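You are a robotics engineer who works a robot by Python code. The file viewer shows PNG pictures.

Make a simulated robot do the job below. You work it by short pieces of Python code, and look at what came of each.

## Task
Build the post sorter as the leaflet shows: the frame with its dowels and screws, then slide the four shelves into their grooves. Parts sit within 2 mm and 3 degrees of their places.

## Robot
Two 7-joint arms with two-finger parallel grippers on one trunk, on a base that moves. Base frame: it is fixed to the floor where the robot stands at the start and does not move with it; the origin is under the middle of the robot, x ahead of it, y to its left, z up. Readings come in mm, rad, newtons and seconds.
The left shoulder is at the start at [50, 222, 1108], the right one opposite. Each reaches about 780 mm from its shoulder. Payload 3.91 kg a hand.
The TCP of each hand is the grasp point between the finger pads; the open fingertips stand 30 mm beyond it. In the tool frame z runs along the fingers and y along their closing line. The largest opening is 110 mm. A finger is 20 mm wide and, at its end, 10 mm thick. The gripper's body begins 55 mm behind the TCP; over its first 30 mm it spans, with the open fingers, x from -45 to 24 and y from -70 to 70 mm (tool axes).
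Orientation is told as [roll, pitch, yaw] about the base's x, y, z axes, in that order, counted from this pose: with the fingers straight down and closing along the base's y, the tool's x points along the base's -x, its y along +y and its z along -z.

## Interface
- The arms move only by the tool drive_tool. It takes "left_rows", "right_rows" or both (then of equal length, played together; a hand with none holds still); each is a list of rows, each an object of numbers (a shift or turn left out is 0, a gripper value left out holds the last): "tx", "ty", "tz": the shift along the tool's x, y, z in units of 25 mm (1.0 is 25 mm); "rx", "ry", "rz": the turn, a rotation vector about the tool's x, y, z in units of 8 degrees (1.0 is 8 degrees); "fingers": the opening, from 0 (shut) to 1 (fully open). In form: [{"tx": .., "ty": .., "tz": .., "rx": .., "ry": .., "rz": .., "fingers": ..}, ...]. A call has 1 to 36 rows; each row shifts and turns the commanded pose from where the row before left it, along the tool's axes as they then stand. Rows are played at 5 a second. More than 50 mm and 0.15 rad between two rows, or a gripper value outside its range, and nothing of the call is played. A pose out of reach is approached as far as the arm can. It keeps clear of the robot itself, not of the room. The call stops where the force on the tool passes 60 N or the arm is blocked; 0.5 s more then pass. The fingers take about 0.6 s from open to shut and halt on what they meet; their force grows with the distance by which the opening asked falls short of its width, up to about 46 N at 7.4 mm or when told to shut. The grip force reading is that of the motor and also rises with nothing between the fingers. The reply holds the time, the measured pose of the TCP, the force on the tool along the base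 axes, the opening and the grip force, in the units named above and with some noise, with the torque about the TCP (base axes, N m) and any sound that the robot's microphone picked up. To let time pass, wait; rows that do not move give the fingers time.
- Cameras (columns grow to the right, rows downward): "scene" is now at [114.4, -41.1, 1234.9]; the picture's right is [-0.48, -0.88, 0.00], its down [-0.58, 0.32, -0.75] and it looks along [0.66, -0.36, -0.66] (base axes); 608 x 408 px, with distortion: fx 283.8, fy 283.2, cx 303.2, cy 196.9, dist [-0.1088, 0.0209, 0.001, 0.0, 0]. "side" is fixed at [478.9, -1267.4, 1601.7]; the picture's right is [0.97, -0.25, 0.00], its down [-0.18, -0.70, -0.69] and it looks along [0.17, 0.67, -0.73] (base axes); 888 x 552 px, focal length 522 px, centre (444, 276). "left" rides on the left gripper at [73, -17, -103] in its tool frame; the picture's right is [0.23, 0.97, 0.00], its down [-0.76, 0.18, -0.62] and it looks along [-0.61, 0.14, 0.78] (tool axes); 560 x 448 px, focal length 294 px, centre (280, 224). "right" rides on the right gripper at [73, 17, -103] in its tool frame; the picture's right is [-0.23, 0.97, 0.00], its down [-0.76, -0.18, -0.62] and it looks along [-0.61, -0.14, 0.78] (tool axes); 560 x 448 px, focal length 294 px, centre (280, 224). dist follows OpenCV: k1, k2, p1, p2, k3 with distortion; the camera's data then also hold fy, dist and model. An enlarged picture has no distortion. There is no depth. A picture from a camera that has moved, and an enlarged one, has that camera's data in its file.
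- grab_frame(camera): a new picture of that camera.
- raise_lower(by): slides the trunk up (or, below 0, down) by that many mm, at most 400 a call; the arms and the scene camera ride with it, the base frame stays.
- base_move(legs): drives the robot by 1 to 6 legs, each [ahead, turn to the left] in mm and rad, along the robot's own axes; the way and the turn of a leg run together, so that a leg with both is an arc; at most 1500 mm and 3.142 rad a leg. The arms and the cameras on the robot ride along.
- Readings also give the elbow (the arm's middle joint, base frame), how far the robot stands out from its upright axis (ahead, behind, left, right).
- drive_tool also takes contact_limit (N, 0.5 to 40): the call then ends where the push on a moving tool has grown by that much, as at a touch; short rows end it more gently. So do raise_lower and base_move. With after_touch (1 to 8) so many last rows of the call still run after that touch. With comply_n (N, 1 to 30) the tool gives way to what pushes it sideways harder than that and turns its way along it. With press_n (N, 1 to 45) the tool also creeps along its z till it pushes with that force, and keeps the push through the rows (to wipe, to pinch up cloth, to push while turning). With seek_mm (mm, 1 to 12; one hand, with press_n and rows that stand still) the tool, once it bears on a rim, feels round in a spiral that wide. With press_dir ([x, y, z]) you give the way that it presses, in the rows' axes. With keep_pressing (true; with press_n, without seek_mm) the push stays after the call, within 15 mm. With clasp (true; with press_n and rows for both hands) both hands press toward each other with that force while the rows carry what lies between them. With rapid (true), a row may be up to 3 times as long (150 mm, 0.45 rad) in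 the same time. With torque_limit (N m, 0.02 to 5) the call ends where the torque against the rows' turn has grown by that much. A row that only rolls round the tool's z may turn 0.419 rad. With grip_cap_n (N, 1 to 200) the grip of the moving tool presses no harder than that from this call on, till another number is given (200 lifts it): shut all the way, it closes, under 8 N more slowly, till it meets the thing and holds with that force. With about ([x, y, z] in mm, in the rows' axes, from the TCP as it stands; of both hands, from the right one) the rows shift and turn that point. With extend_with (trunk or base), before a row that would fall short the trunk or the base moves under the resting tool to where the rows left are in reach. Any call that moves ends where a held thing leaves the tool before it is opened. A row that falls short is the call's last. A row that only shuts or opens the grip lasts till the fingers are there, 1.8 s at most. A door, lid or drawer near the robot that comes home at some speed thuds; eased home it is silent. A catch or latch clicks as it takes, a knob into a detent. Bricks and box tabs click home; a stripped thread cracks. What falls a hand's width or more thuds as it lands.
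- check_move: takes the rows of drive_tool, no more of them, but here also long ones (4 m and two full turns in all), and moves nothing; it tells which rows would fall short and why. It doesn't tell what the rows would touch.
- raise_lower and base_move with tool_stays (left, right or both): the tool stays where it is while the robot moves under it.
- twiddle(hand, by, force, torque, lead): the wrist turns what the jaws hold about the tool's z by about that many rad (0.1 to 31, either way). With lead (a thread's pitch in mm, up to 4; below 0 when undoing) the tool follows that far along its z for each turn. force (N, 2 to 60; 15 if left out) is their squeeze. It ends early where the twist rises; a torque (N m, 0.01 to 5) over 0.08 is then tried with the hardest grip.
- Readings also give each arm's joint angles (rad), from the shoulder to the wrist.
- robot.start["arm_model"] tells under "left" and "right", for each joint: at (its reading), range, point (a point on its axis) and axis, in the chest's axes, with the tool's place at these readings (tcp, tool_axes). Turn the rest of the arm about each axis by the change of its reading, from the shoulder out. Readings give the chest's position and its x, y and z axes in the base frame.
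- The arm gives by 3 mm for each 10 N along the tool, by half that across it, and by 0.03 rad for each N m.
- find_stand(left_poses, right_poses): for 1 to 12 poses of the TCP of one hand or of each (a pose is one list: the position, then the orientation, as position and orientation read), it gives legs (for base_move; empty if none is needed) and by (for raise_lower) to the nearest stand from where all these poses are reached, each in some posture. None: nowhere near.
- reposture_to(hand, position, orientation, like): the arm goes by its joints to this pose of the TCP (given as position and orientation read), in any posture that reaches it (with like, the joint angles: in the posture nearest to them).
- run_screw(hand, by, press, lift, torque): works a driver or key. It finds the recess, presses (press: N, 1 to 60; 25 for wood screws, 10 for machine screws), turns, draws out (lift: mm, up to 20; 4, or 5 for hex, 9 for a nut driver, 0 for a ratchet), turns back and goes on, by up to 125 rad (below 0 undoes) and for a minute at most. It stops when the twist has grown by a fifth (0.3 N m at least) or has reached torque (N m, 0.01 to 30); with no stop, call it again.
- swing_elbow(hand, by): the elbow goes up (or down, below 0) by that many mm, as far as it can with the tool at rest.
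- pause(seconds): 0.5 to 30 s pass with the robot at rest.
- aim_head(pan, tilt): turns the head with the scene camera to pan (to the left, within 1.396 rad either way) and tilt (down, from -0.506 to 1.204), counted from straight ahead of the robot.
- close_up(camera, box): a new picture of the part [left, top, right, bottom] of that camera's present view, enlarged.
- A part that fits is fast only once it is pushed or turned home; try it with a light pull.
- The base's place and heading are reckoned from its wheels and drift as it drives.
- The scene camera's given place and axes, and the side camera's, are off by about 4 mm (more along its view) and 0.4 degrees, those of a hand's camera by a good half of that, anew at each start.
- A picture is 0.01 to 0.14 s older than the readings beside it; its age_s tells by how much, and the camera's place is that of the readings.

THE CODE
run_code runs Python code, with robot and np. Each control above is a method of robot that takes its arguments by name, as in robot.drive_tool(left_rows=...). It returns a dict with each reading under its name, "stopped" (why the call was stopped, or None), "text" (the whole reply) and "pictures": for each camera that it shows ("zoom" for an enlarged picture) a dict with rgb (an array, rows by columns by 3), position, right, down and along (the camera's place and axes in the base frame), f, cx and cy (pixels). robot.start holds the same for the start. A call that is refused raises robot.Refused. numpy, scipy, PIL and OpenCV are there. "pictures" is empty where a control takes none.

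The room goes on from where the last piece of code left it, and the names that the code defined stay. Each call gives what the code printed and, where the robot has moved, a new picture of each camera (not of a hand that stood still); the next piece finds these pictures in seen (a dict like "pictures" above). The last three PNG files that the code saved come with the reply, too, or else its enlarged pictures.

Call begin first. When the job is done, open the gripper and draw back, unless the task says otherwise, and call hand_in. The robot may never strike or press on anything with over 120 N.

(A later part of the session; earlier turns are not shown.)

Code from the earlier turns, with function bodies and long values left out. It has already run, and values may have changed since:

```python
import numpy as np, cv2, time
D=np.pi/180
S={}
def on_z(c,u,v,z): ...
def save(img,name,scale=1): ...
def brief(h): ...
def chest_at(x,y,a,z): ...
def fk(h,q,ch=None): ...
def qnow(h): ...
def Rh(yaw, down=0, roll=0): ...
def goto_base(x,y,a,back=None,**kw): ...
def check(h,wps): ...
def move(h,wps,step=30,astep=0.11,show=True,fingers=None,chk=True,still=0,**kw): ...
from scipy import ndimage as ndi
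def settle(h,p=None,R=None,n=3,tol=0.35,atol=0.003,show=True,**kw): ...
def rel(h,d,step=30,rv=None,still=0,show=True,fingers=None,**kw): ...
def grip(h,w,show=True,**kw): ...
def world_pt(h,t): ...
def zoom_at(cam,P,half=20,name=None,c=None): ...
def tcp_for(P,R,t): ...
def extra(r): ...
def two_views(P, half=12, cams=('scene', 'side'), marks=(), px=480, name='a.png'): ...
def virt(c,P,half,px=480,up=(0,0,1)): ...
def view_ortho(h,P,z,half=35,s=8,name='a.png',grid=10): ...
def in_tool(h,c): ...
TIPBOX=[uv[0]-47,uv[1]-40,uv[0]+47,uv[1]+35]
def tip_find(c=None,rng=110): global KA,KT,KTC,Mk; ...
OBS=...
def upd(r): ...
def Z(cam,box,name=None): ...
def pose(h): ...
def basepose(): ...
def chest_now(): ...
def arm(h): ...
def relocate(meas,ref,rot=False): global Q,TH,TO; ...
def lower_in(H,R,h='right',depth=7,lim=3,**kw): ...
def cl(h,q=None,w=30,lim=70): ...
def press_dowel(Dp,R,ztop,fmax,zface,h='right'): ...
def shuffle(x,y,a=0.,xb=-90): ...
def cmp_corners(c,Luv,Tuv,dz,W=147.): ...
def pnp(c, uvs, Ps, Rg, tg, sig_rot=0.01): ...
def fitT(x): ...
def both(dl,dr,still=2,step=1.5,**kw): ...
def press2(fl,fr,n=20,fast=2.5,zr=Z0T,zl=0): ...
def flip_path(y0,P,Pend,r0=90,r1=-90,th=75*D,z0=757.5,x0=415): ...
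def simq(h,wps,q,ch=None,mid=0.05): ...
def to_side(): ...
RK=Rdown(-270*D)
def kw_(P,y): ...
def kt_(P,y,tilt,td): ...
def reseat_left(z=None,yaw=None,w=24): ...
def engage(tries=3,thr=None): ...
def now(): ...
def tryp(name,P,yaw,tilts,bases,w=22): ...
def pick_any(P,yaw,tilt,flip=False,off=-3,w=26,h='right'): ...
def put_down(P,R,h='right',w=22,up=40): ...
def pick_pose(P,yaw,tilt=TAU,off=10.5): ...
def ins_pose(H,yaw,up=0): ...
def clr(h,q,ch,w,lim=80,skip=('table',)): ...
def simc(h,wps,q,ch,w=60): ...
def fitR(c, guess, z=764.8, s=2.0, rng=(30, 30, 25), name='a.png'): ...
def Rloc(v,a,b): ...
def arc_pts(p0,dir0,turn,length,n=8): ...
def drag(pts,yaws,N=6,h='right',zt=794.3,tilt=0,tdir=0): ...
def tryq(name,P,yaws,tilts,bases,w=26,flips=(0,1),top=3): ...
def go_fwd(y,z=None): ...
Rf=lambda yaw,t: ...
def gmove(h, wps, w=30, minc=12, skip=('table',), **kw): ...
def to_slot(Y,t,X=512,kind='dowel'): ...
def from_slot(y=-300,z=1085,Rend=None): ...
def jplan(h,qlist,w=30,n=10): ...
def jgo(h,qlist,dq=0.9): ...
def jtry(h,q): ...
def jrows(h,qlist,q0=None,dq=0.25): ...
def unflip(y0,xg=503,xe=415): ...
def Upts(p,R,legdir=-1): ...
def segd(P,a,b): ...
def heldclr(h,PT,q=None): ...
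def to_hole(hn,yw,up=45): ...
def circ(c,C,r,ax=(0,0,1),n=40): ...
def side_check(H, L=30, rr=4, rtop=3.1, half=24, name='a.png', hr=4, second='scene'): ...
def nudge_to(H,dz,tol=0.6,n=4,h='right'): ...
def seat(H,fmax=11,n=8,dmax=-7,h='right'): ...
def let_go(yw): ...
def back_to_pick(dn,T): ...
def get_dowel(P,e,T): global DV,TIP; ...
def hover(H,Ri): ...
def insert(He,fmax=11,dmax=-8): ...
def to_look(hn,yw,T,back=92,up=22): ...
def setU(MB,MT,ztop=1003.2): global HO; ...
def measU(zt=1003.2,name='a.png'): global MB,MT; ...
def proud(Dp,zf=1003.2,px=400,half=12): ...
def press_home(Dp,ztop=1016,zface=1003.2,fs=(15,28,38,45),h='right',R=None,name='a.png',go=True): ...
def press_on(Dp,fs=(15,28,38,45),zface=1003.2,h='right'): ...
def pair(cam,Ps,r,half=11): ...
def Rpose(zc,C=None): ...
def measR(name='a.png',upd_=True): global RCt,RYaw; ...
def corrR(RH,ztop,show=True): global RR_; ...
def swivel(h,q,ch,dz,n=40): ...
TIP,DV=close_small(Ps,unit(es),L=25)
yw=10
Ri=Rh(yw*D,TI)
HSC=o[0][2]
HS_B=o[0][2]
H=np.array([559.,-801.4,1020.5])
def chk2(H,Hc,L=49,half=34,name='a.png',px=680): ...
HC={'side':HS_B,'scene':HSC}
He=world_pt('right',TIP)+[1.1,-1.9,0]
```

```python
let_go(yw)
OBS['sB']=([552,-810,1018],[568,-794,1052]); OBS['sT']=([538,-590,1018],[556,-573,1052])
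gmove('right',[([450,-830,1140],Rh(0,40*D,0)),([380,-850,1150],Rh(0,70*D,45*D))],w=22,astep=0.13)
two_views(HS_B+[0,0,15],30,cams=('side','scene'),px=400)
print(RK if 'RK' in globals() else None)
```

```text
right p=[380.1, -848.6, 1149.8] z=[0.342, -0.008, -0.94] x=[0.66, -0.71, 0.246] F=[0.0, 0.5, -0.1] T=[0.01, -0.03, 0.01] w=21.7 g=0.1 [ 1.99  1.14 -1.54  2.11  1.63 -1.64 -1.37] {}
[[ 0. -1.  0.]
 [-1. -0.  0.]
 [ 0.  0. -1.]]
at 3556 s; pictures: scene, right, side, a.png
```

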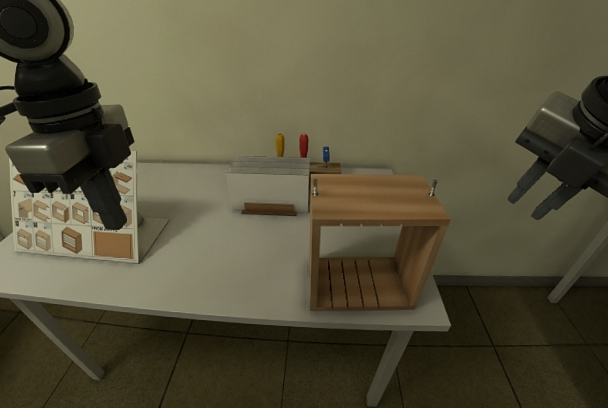

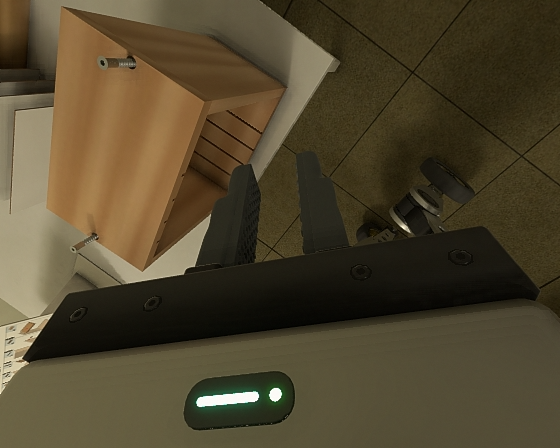

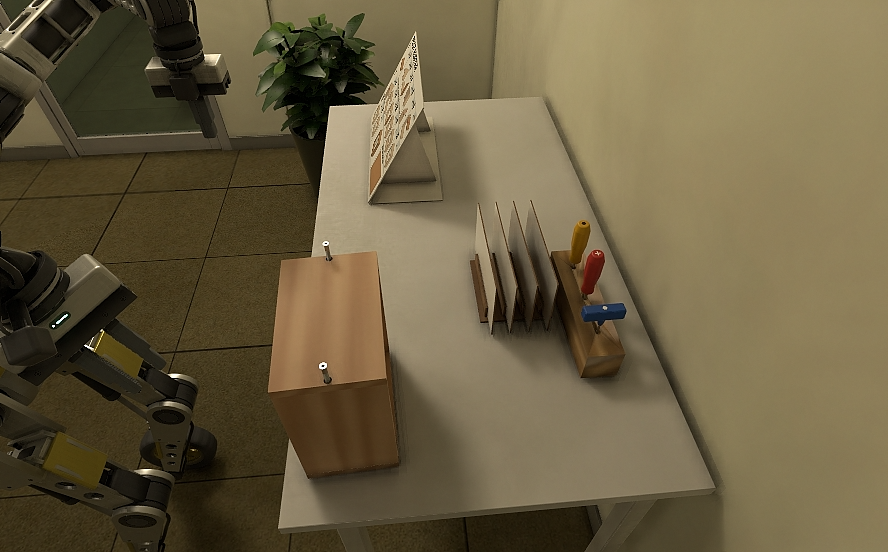

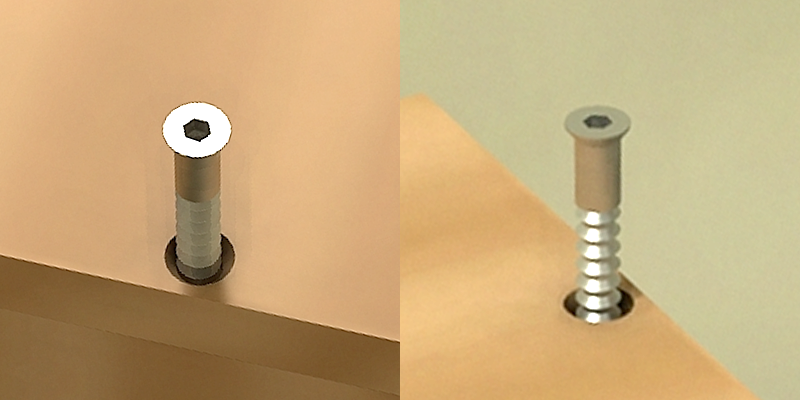

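```python
gmove('right',[([370,-880,1140],Rh(0,88*D,45*D))],w=22,astep=0.13)
for cz in (1175,1200):
    ch=chest_at(225,-645,84*D,cz); q=qnow('right'); p,R=fk('right',q,ch)[:2]; print(cz,np.round(p),clr('right',q,ch,22))
    simc('right',[([700,-420,1120],Rh(45*D,88*D,60*D)),([900,-600,1080],Rh(10*D,80*D,85*D)),([1013,-620,1000],RK),([1013,-620,900],RK),([1013.2,-620,861],RK)],q,ch,w=100)
```

```text
right p=[371.5, -880.1, 1139.5] z=[0.034, 0.009, -0.999] x=[0.709, -0.705, 0.018] F=[0.5, -0.0, -0.7] T=[-0.01, -0.01, 0.01] w=21.7 g=0.0 [ 1.96  1.12 -1.59  1.9   1.83 -1.8  -1.53] {}
1175 [ 557. -281. 1121.] {'sT': 73}
  [ 700 -420 1120] [ 1.69  1.73 -1.18  2.05  1.77 -2.01 -1.06] 4.5 0.0 {'sT': 67} elb [ 743. -679. 1179.]
  [ 900 -600 1080] [ 1.3   2.28 -1.23  1.65  1.64 -1.56 -0.96] 0.0 0.12 {} elb [ 670. -814. 1230.]
  [1013 -620 1000] [ 1.17  1.84 -1.39  0.72  1.79 -1.52 -1.21] 0.0 0.39 {'wall': 65, 'drv': 72, 'sT': 75} elb [ 736. -703. 1202.]
  [1013 -620  900] [ 1.39  1.73 -2.    0.65  2.09 -1.25 -1.29] 0.0 0.57 {'rack': 47, 'wall': 67, 'block': 55, 'key': 18, 'drv': 21, 'sT': 66} elb [ 743. -680. 1172.]
  [1013. -620.  861.] [ 1.22  1.6  -2.28  0.53  2.56 -1.12 -1.42] 0.1 0.29 {'rack': 23, 'wall': 64, 'block': 29, 'key': 20, 'drv': 20, 'sT': 59} elb [ 748. -648. 1161.]
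1200 [ 557. -281. 1146.] {}
  [ 700 -420 1120] [ 1.95  1.76 -1.5   2.08  1.71 -1.98 -1.07] 0.0 0.03 {} elb [ 742. -684. 1188.]
  [ 900 -600 1080] [ 1.41  2.27 -1.32  1.68  1.57 -1.55 -0.95] 0.0 0.12 {} elb [ 672. -816. 1233.]
  [1013 -620 1000] [ 1.36  1.82 -1.56  0.72  1.75 -1.48 -1.21] 0.0 0.4 {'wall': 64, 'drv': 68} elb [ 737. -702. 1212.]
  [1013 -620  900] [ 1.42  1.67 -2.24  0.58  2.31 -1.17 -1.35] 0.0 0.33 {'rack': 50, 'wall': 64, 'block': 58, 'key': 21, 'drv': 24} elb [ 746. -665. 1190.]
  [1013. -620.  861.] [ 0.69  1.49 -2.01  0.41  2.86 -1.11 -1.51] 1.3 0.0 {'rack': 23, 'wall': 64, 'block': 29, 'key': 21, 'drv': 19, 'sT': 73} elb [ 747. -629. 1162.]
at 3557 s; pictures: scene, right, side
```

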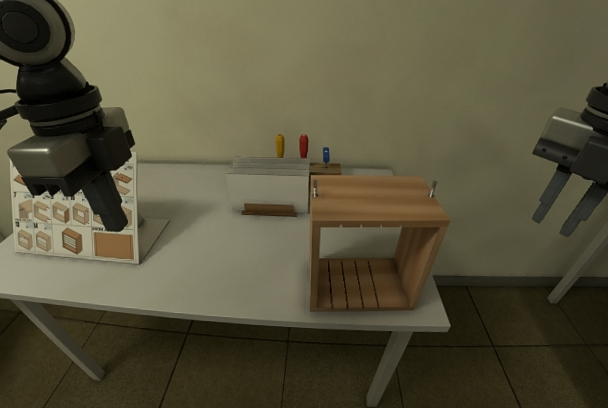

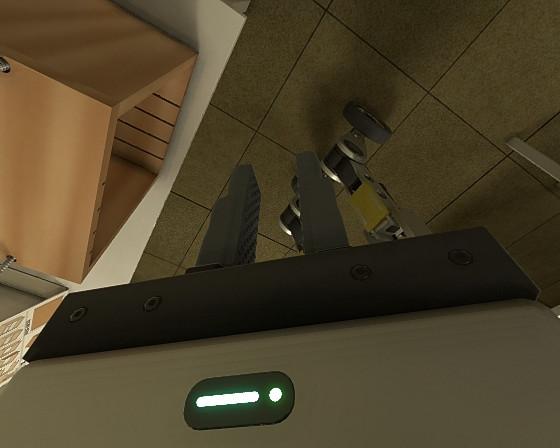

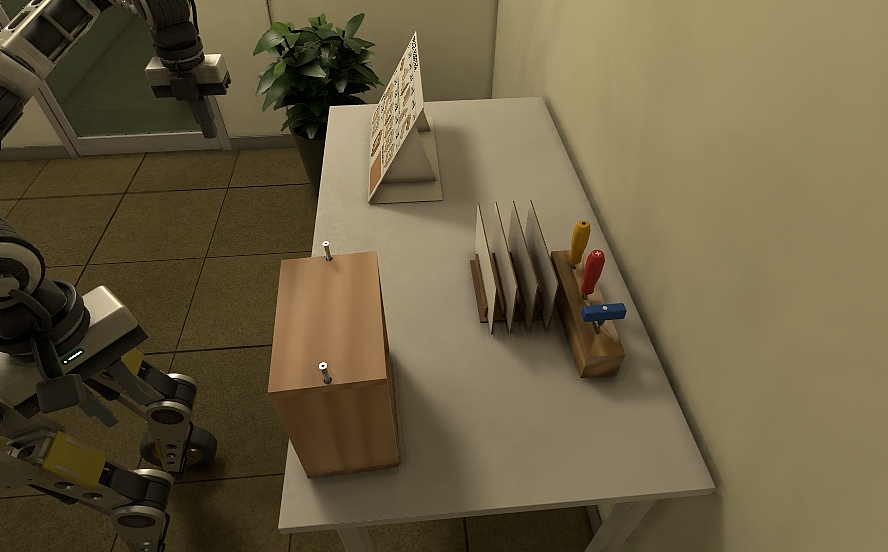

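```python
r=upd(robot.raise_lower(by=1215-chest_now()[0][2])); print(chest_now()[0],pose('right')[0],pose('left')[0])
to_side()
```

```text
[ -30.51 -594.38 1212.1 ] [ 371.04 -880.16 1161.6 ] [ 337.43 -341.78 1156.2 ]
legs [[0.0, 1.418], [537.154, 0.0], [0.0, 0.648]]
stopped None base [ 44.88 -55.98   2.08]
[ 44.88 -55.98   2.08]
None [ 211.29 -553.66    1.59] []
at 3570 s; pictures: scene, right, left, side
```

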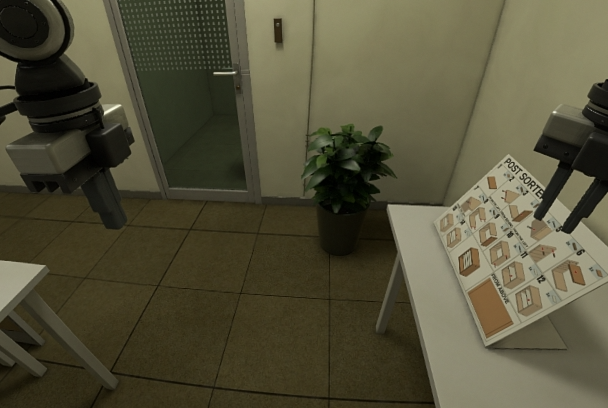

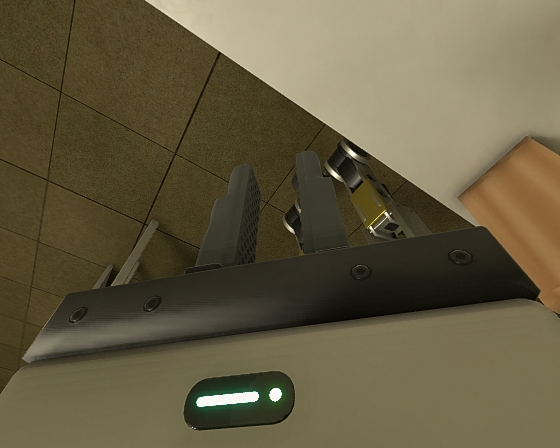

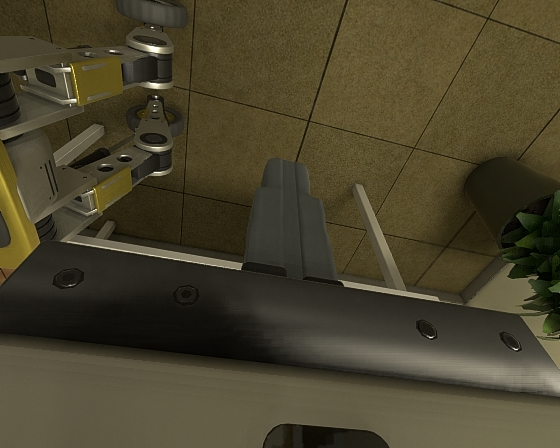

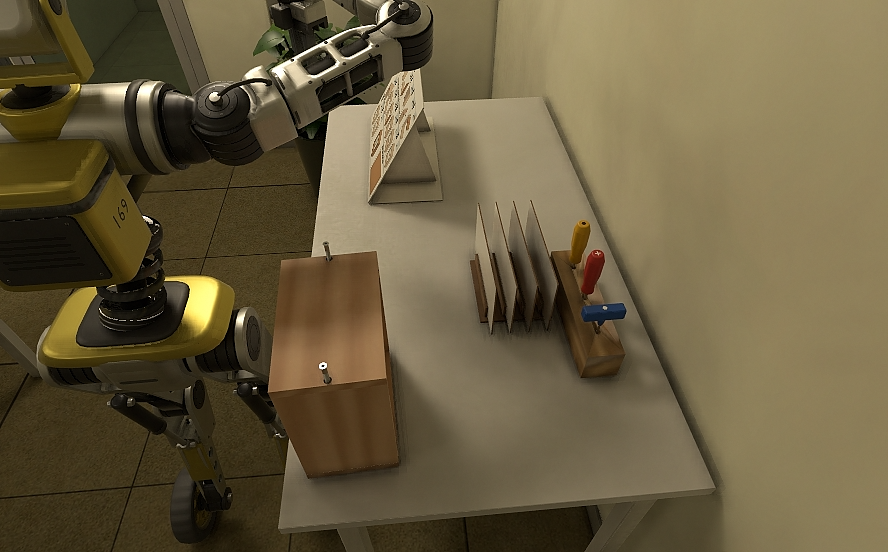

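```python
wps=[([700,-330,1150],Rh(50*D,85*D,60*D)),([880,-520,1100],Rh(10*D,80*D,85*D)),([950,-590,1060],Rh(0,80*D,90*D))]
simc('right',wps,qnow('right'),chest_now(),w=22)
gmove('right',wps,w=22,astep=0.13)
c,im,f_=view_ortho('right',[1013.3,-619.3],883,half=60,s=5,name='a.png')
```

```text
[ 700 -330 1150] [ 1.37  2.06 -0.98  2.1   1.8  -1.82 -1.29] 1.2 0.0 {} elb [ 705. -616. 1248.]
  [ 880 -520 1100] [ 1.54  2.46 -1.33  1.67  1.51 -1.65 -1.04] 0.0 0.11 {} elb [ 639. -716. 1223.]
  [ 950 -590 1060] [ 1.61  2.39 -1.44  1.28  1.42 -1.56 -1.11] 0.0 0.12 {} elb [ 653. -701. 1206.]
right p=[947.7, -591.6, 1059.4] z=[0.176, 0.002, -0.984] x=[-0.002, -1.0, -0.002] F=[-0.2, 0.2, 0.5] T=[-0.04, 0.0, 0.03] w=21.7 g=0.1 [ 1.53  2.4  -1.45  1.28  1.5  -1.51 -1.1 ] {}
at 3577 s; pictures: scene, right, side, a.png
```

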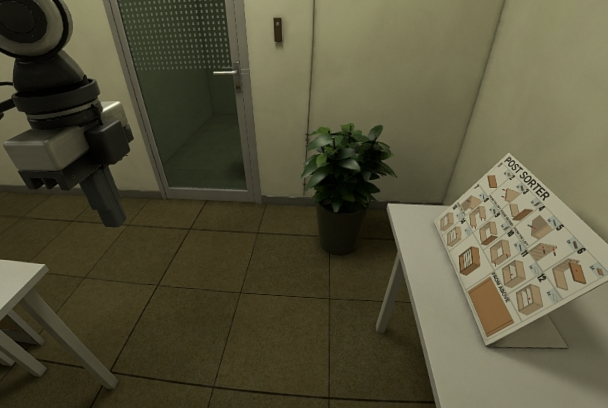

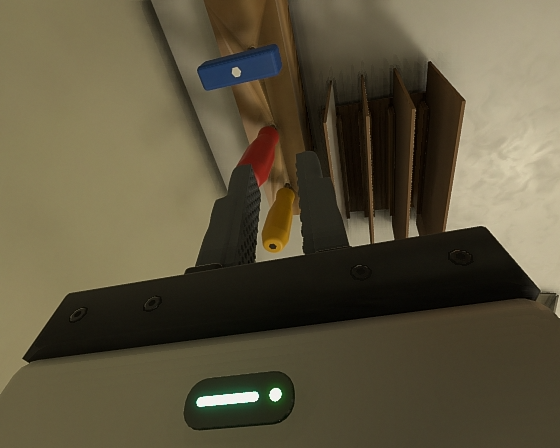

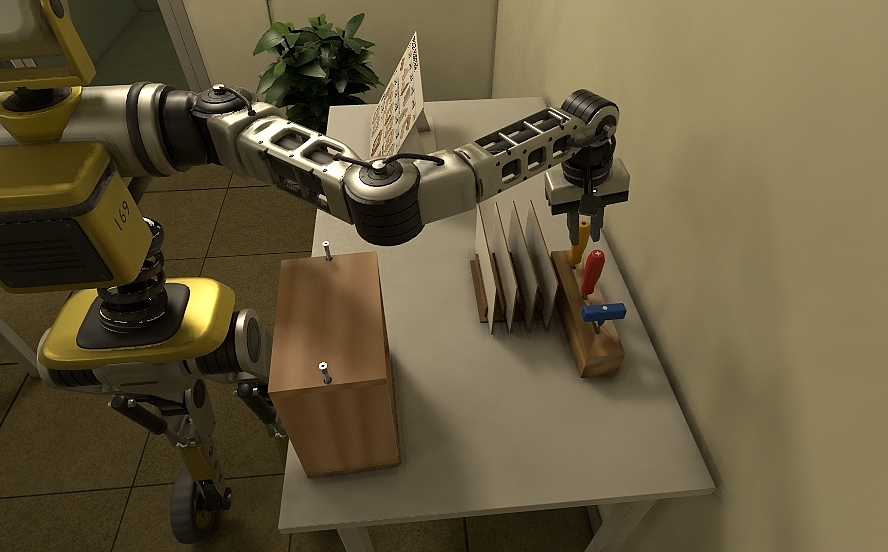

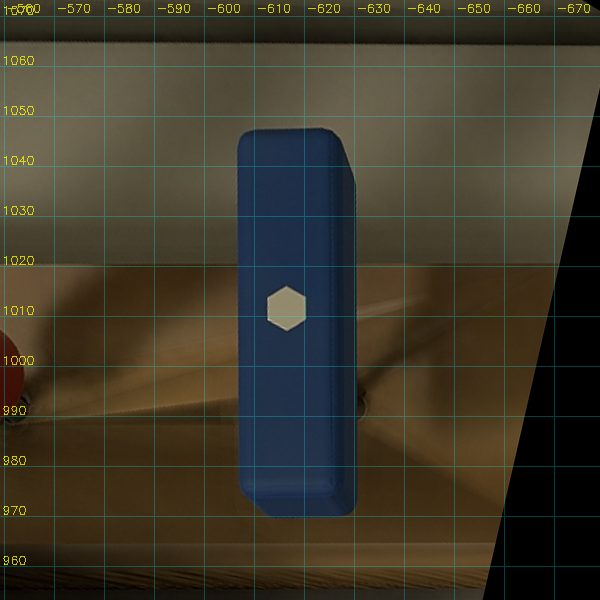

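```python
relocate(f_(286,308.5)[:2],[1013.3,-619.3]); upd(robot.pause(seconds=0.5))
r=goto_base(224,-638,84*D,back=True); print(extra(r)); print(brief('right'),chest_now()[0])
```

```text
angle 0.0
shift [ 1.7 -2.8] TO [-34. -12.   0.] base [ 213.08 -556.95    1.59]
legs [[0.0, 0.118], [-81.781, 0.0], [0.0, -0.239]]
stopped None base [ 218.24 -641.72    1.46]
[]
right p=[950.3, -766.8, 1060.5] z=[0.175, -0.02, -0.984] x=[-0.125, -0.992, -0.002] F=[0.6, -0.7, -0.1] T=[-0.0, 0.01, 0.02] w=21.7 g=0.1 [ 223.08 -640.37 1209.5 ]
at 3580 s; pictures: scene, right, left, side
```

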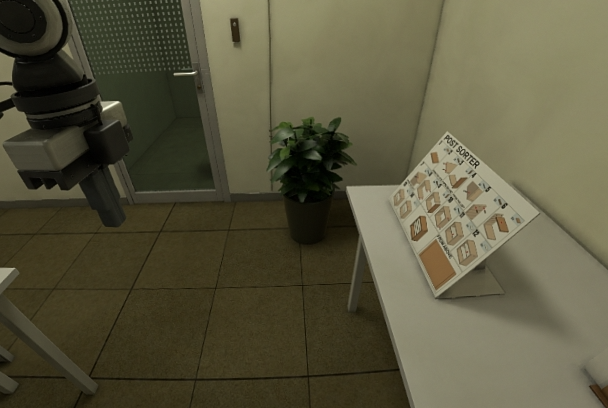

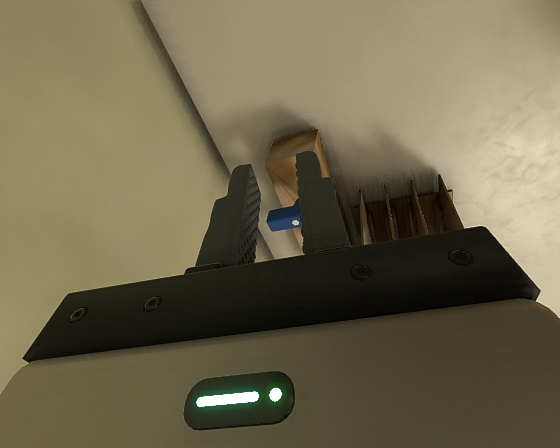

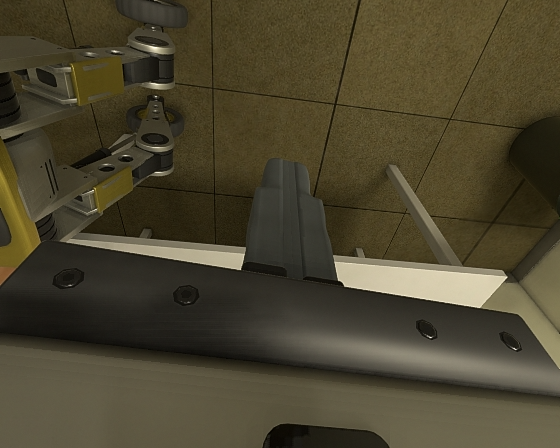

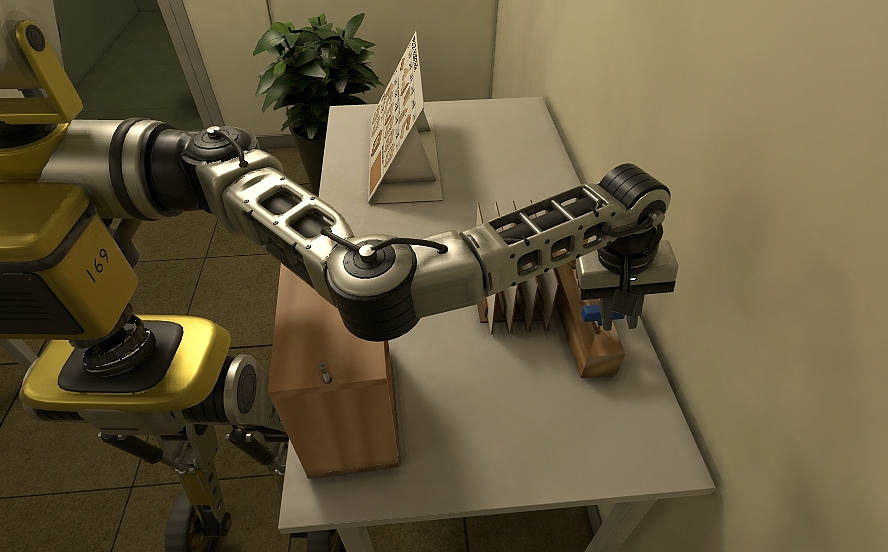

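```python
r=upd(robot.raise_lower(by=1172-chest_now()[0][2])); print(chest_now()[0],clr('right',qnow('right'),None,22))
grip('right',100)
gmove('right',[([1005,-630,1010],RK),([1013.2,-620,950],RK)],w=100,astep=0.13)
c,im,f_=view_ortho('right',[1013.3,-619.3],883,half=45,s=7,name='a.png')
print(check('right',[([1013.2,-620,861],RK)])['text'], chest_now()[0])
```

```text
[ 222.25 -639.7  1174.4 ] {'sB': 68}
right p=[950.2, -769.4, 1024.2] z=[0.175, -0.02, -0.984] x=[-0.127, -0.992, -0.002] F=[-0.3, -0.2, -0.2] T=[0.02, -0.03, 0.01] w=100.0 g=0.1
right p=[1013.0, -620.2, 949.2] z=[0.005, 0.001, -1.0] x=[0.002, -1.0, -0.001] F=[1.3, 0.6, -1.3] T=[-0.0, 0.01, 0.02] w=100.0 g=0.1 [ 1.56  1.81 -1.75  0.69  1.72 -1.44 -1.24] {'rack': 53, 'wall': 65, 'key': 40, 'drv': 53, 'sT': 66}
every row is in reach [ 222.24 -639.6  1174.4 ]
at 3585 s; pictures: scene, right, left, side, a.png
```

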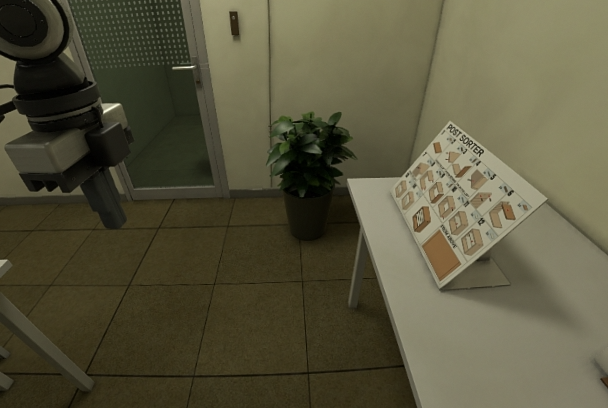

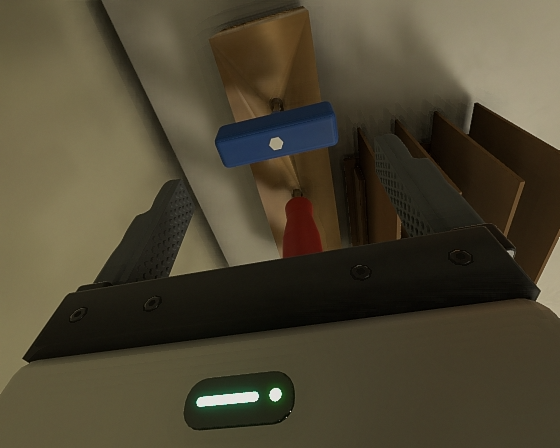

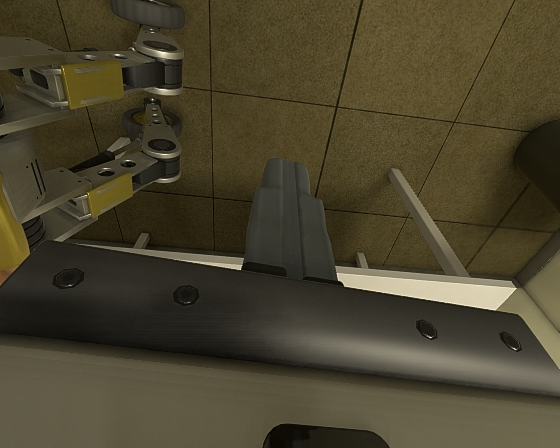

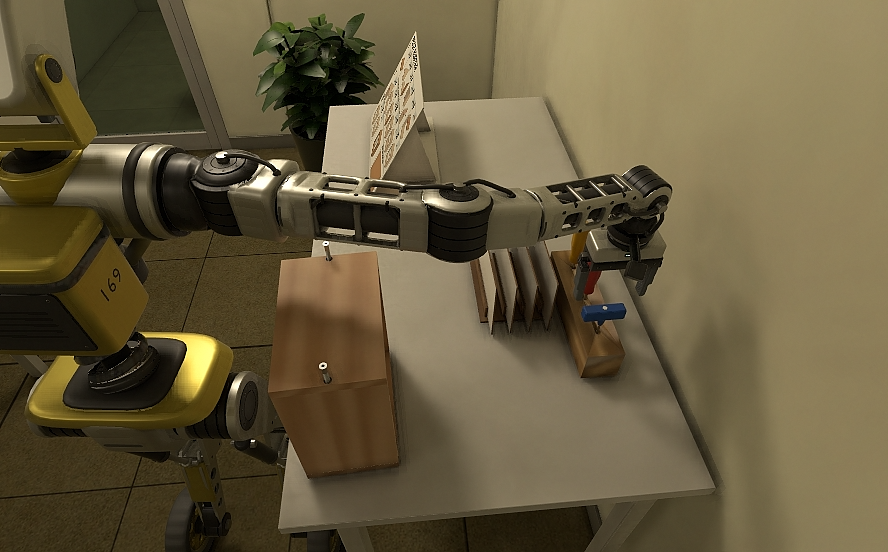

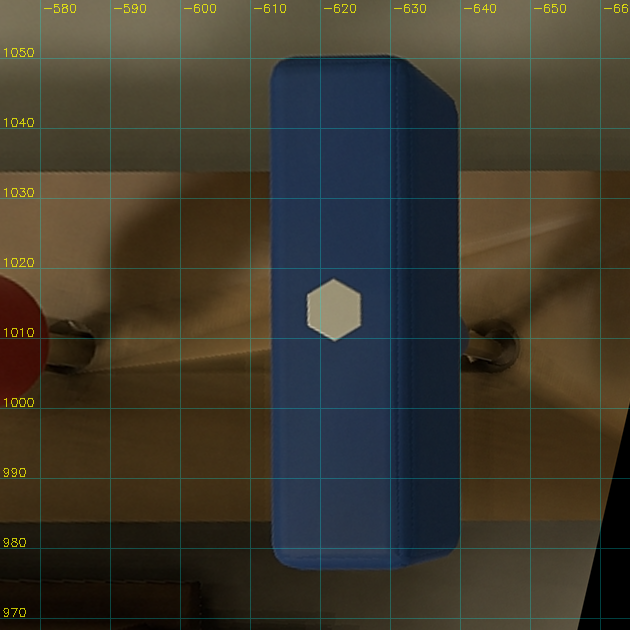

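```python
relocate(f_(334,310)[:2],[1013.3,-619.3]); upd(robot.pause(seconds=0.5))
move('right',[([1013.2,-620,920],RK)],step=10)
settle('right',[1013.2,-620,900],RK,n=2,tol=0.8,atol=0.006)
r=move('right',[([1013.2,-620,861],RK)],step=6,contact_limit=4)
settle('right',[1013.2,-620,861],RK,n=3,tol=0.7,atol=0.005); print(clr('right',qnow('right'),None,100),chest_now()[0])
c,im,f_=view_ortho('right',[1013.3,-619.3],883,half=45,s=7,name='a.png')
```

```text
angle 0.0
shift [-0.7  2.7] TO [-34.7  -9.2   0. ] base [ 217.52 -639.      1.46]
right p=[1013.0, -620.1, 921.6] z=[-0.003, -0.007, -1.0] x=[-0.004, -1.0, 0.007] F=[0.0, 0.4, -0.2] T=[0.03, -0.0, 0.02] w=100.0 g=0.0
settled 1 err [1.09 0.83 0.6 ] 0.0086
right p=[1013.2, -620.1, 862.5] z=[-0.001, -0.0, -1.0] x=[0.002, -1.0, 0.0] F=[-0.1, -0.1, 0.2] T=[-0.01, -0.02, -0.01] w=100.0 g=0.0
settled 2 err [-0.19 -1.73 -0.5 ] 0.0028
{'rack': 22, 'wall': 64, 'block': 28, 'key': 21, 'drv': 17, 'U': 78, 'sT': 53} [ 221.98 -636.   1171.8 ]
at 3592 s; pictures: scene, right, side, a.png
```

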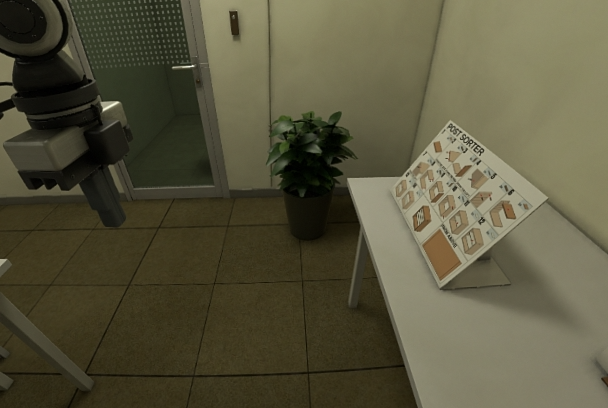

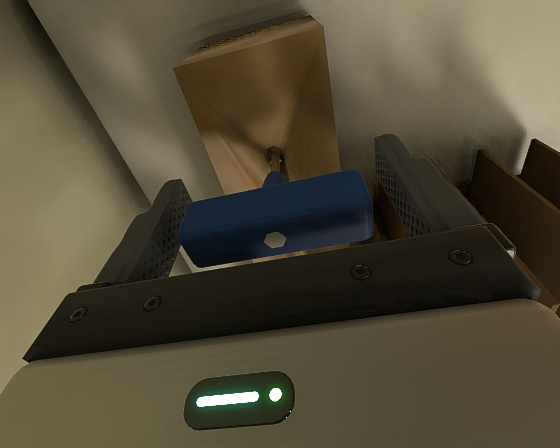

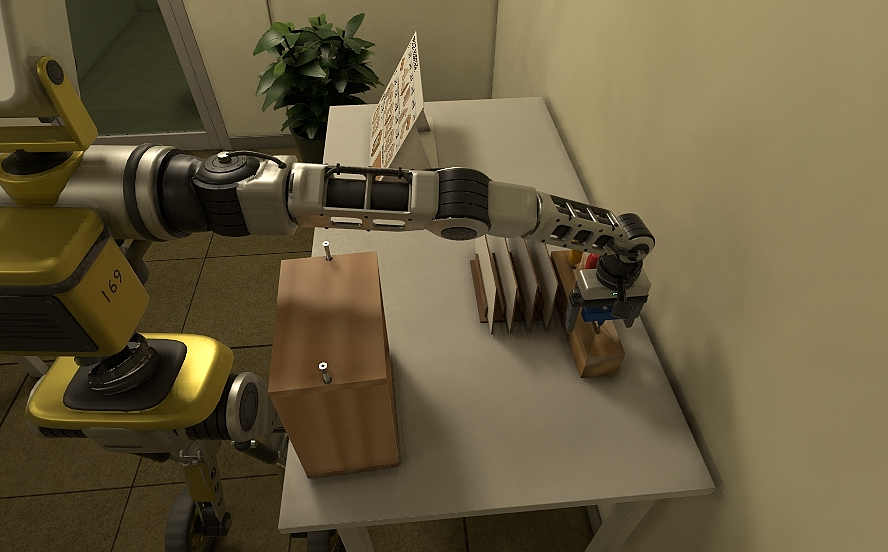

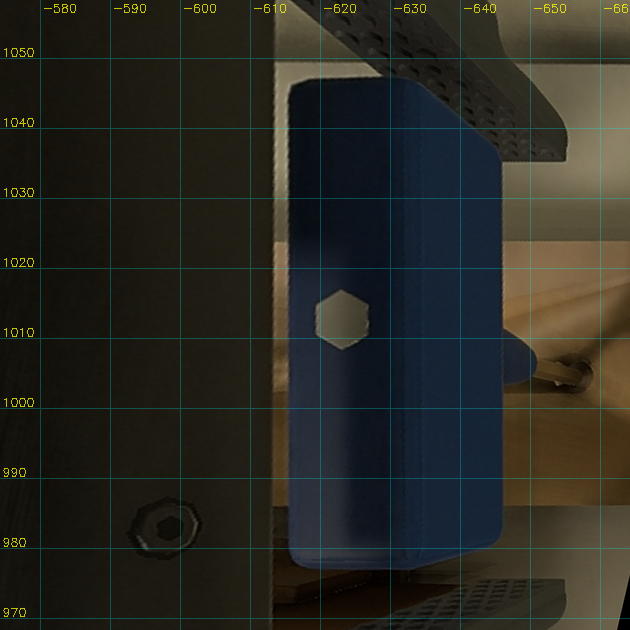

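```python
settle('right',[1013.2,-620.5,860.5],RK,n=3,tol=0.6,atol=0.005)
PK=pose('right')[0].copy()
grip('right',0)
c=zoom_at('right',[1013.3,-619.3,880],45); save(c['rgb'],'a.png')
r=rel('right',[0,0,95],step=4,contact_limit=8,comply_n=2)
print(PK,TIPBOX)
```

```text
settled 2 err [-0.19 -2.23 -0.2 ] 0.0032
right p=[1012.8, -620.6, 861.0] z=[0.0, 0.001, -1.0] x=[-0.001, -1.0, -0.001] F=[0.9, -0.1, 1.1] T=[-0.06, -0.05, -0.05] w=75.2 g=45.8
right p=[1013.4, -618.8, 956.6] z=[-0.001, 0.001, -1.0] x=[-0.001, -1.0, -0.001] F=[-1.0, 0.1, 0.5] T=[0.01, 0.01, 0.0] w=75.2 g=46.2
[1013.39 -618.27  860.7 ] [np.float64(225.2129646289418), np.float64(83.42249374419607), np.float64(319.2129646289418), np.float64(158.42249374419606)]
at 3601 s; pictures: scene, right, side, a.png
```

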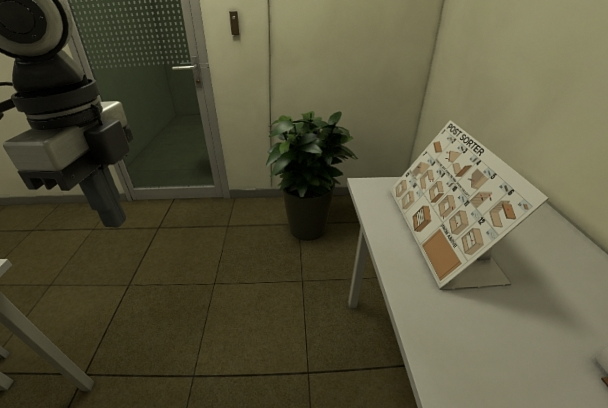

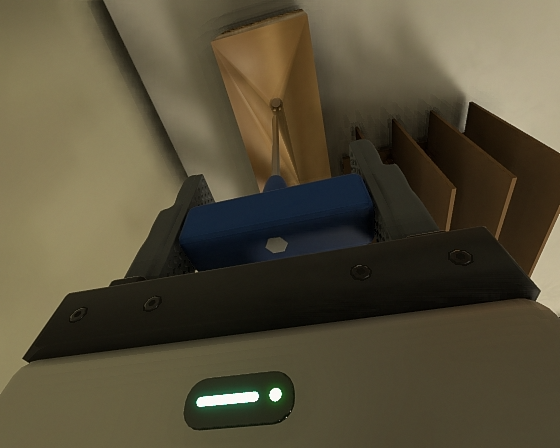

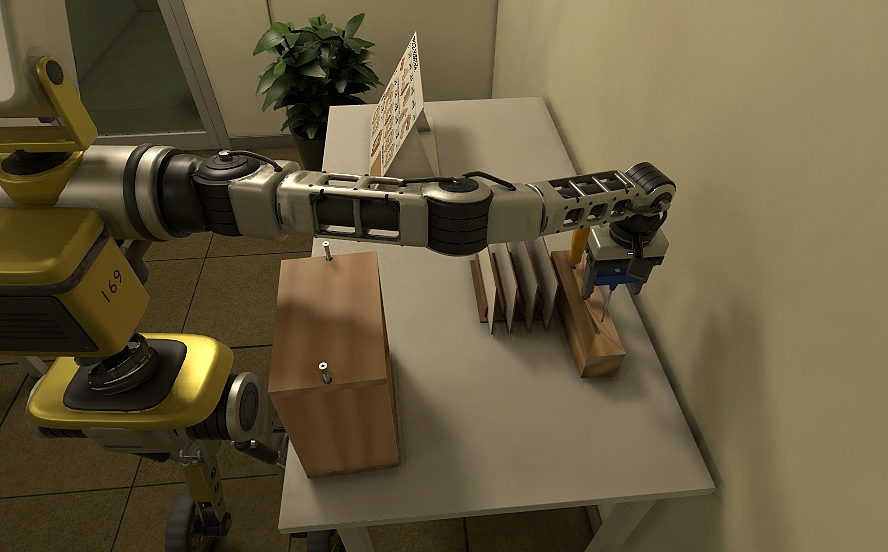

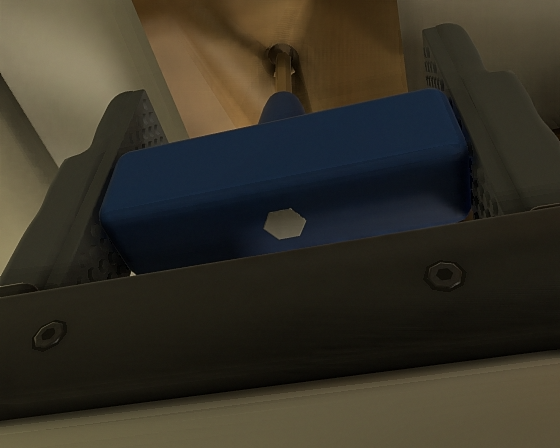

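```python
KT=np.array([-0.5,0,110.5]); KTC=KT.copy()
gmove('right',[([990,-615,1090],RK)],w=76)
im,s_=tip_find(rng=130); print(KT,s_); save(cv2.resize(im,None,fx=3,fy=3),'a.png')
r=upd(robot.raise_lower(by=1217-chest_now()[0][2]))
wps=[([880,-520,1170],Rh(10*D,82*D,85*D)),([720,-330,1200],Rh(50*D,80*D,60*D)),([560,-230,1205],Rh(84*D,80*D,45*D))]
simc('right',wps,qnow('right'),chest_now(),w=76)
print(check('right',wps)['text'])
```

```text
right p=[991.1, -617.5, 1090.0] z=[0.0, 0.001, -1.0] x=[-0.001, -1.0, -0.001] F=[1.0, 0.5, -0.6] T=[0.01, 0.01, -0.01] w=75.2 g=46.0 [ 1.18  1.9  -0.98  0.82  1.51 -1.82 -1.16] {'sT': 74}
[  2.49  -1.15 110.5 ] 1.008604758181137
  [ 880 -520 1170] [ 1.02  2.14 -0.91  1.59  1.76 -1.65 -0.81] 0.0 0.26 {} elb [ 692. -757. 1305.]
  [ 720 -330 1200] [ 0.16  2.03  0.03  1.79  1.94 -1.54 -1.29] 0.0 0.39 {} elb [ 712. -641. 1351.]
  [ 560 -230 1205] [-0.53  2.25  0.77  1.76  2.06 -1.43 -1.74] 0.0 0.31 {} elb [ 681. -524. 1381.]
every row is in reach
at 3603 s; pictures: scene, right, left, side, a.png
```

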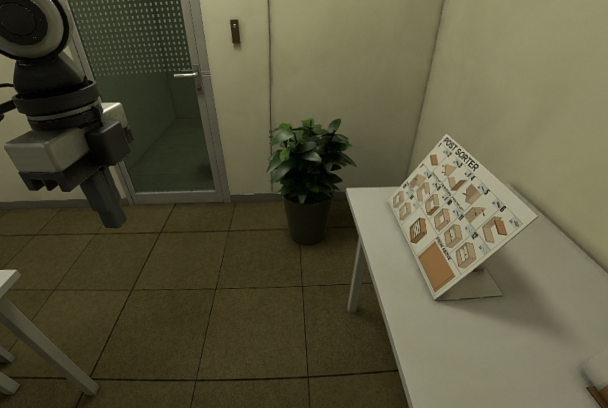

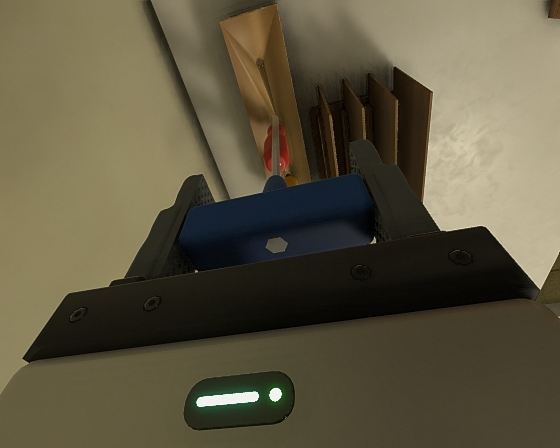

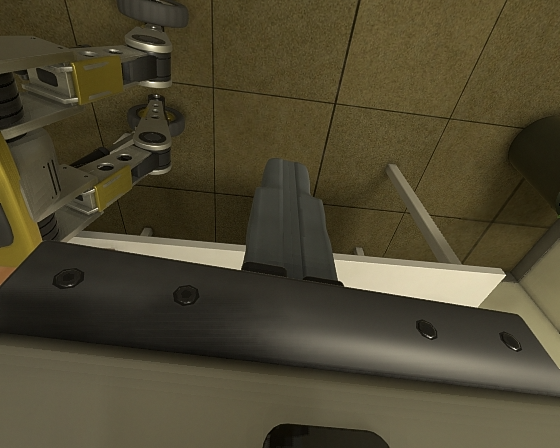

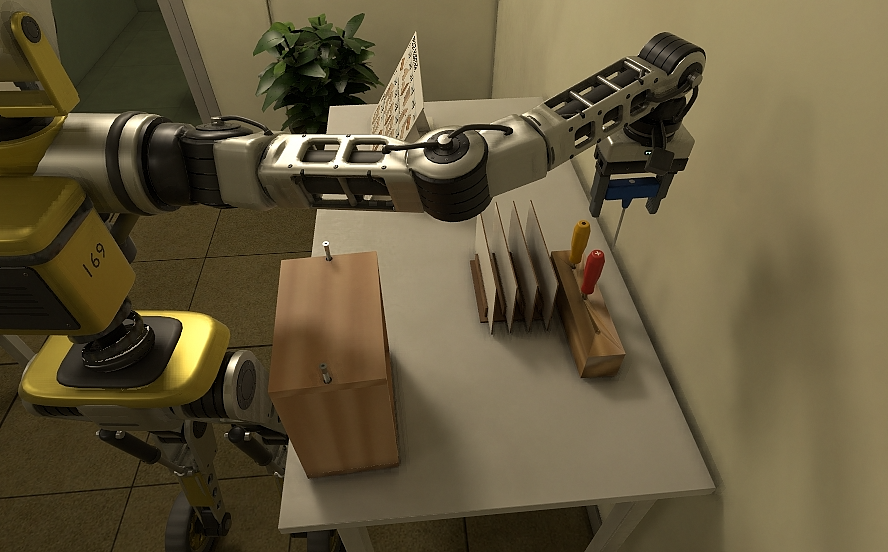

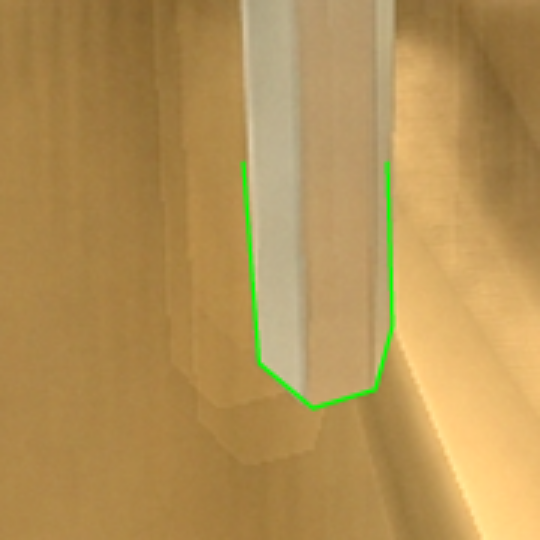

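```python
c=Z('right',[226,205,326,285]); ct=in_tool('right',c)
g=c['rgb'].astype(float); m=(g[...,0]>g[...,2]*0.95)&(g.sum(2)>200); lab,n=ndi.label(ndi.binary_opening(m,iterations=3)); k=lab[c['rgb'].shape[0]//2,c['rgb'].shape[1]//2]; yy,xx=np.nonzero(lab==k); print(len(yy),[np.round(on_z(ct,xx.mean(),yy.mean(),z),2) for z in (-21,-18,-15)]); save(c['rgb'],'a.png')
for w_ in [([880,-520,1130],Rh(10*D,82*D,85*D)),([740,-330,1150],Rh(50*D,78*D,60*D)),([570,-220,1160],Rh(84*D,75*D,45*D))]:
    gmove('right',[w_],w=76,astep=0.13); print(S['right_elbow'] if 'right_elbow' in S else '')
```

```text
8010 [array([  1.33,   0.61, -21.  ]), array([ -1.36,  -0.07, -18.  ]), array([ -4.05,  -0.76, -15.  ])]
right p=[876.9, -519.3, 1130.0] z=[0.136, 0.019, -0.99] x=[0.256, -0.967, 0.017] F=[0.5, 0.2, -1.0] T=[-0.01, -0.0, 0.04] w=75.2 g=45.5 [ 1.33  2.08 -1.13  1.66  1.6  -1.7  -0.77] {}
[598.5, -866.7, 1257.0]
right p=[741.6, -329.8, 1151.5] z=[0.133, 0.161, -0.978] x=[0.978, -0.183, 0.103] F=[-0.4, -0.1, -0.6] T=[-0.01, -0.01, 0.03] w=75.2 g=45.5 [ 1.3   1.57 -0.89  1.84  1.52 -1.82 -1.26] {}
[665.0, -741.1, 1224.0]
right p=[571.7, -219.9, 1157.2] z=[0.029, 0.26, -0.965] x=[0.772, 0.608, 0.187] F=[0.3, 0.1, -0.2] T=[0.0, -0.01, 0.01] w=75.2 g=45.9 [ 1.42  1.05 -0.96  1.87  1.44 -1.87 -1.63] {}
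[658.8, -589.9, 1206.1]
at 3609 s; pictures: scene, right, side, a.png
```

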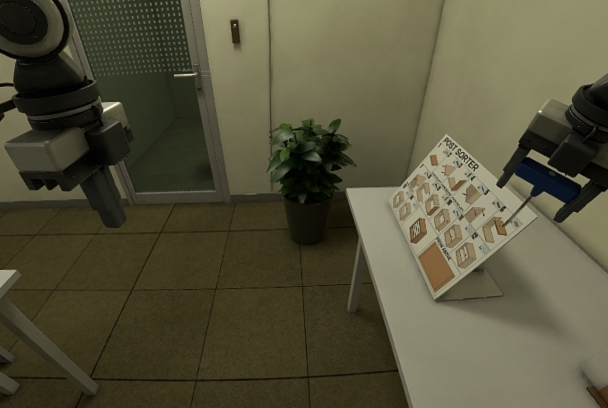

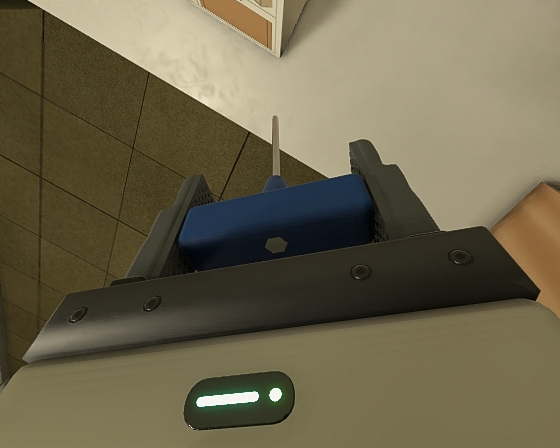

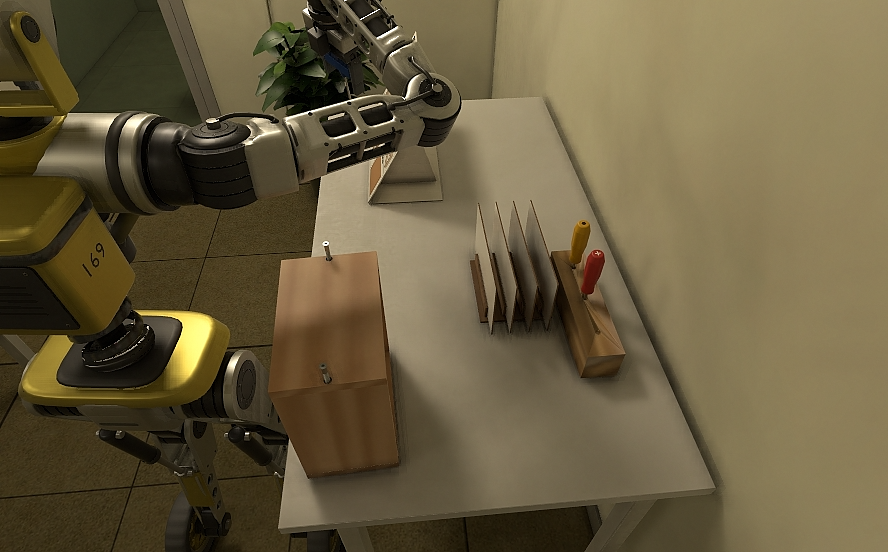

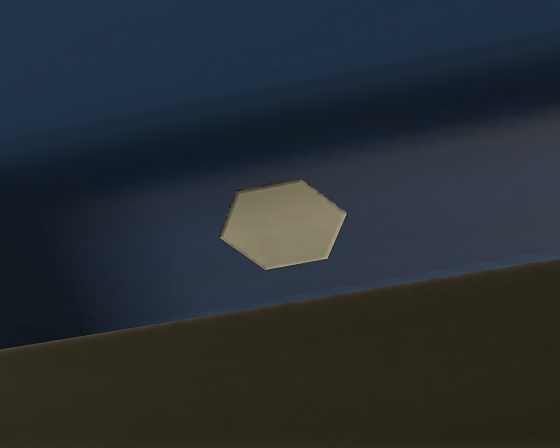

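```python
gmove('right',[([540,-215,1195],Rh(84*D,72*D,45*D))],w=76,astep=0.13); print(world_pt('right',KT))
r=upd(robot.base_move(legs=[[0,0.14],[150,-0.08]])); print(r['stopped'],np.round(basepose(),3),extra(r))
if not r['stopped']:
    r=upd(robot.base_move(legs=[[200,0.1],[300,0.4],[100,0]])); print(r['stopped'],np.round(basepose(),3),extra(r),world_pt('right',KT))
```

```text
right p=[540.3, -214.7, 1195.1] z=[0.034, 0.3, -0.953] x=[0.776, 0.593, 0.214] F=[-0.2, 1.4, -0.8] T=[0.01, 0.01, 0.01] w=75.2 g=45.7 [ 1.59  0.98 -1.06  1.86  1.49 -1.87 -1.53] {}
[ 545.26 -179.26 1090.52]
None [ 223.16 -486.6     1.52] []
None [104.08 101.     2.02] [] [ 132.55  658.81 1090.85]
at 3616 s; pictures: scene, right, left, side
```

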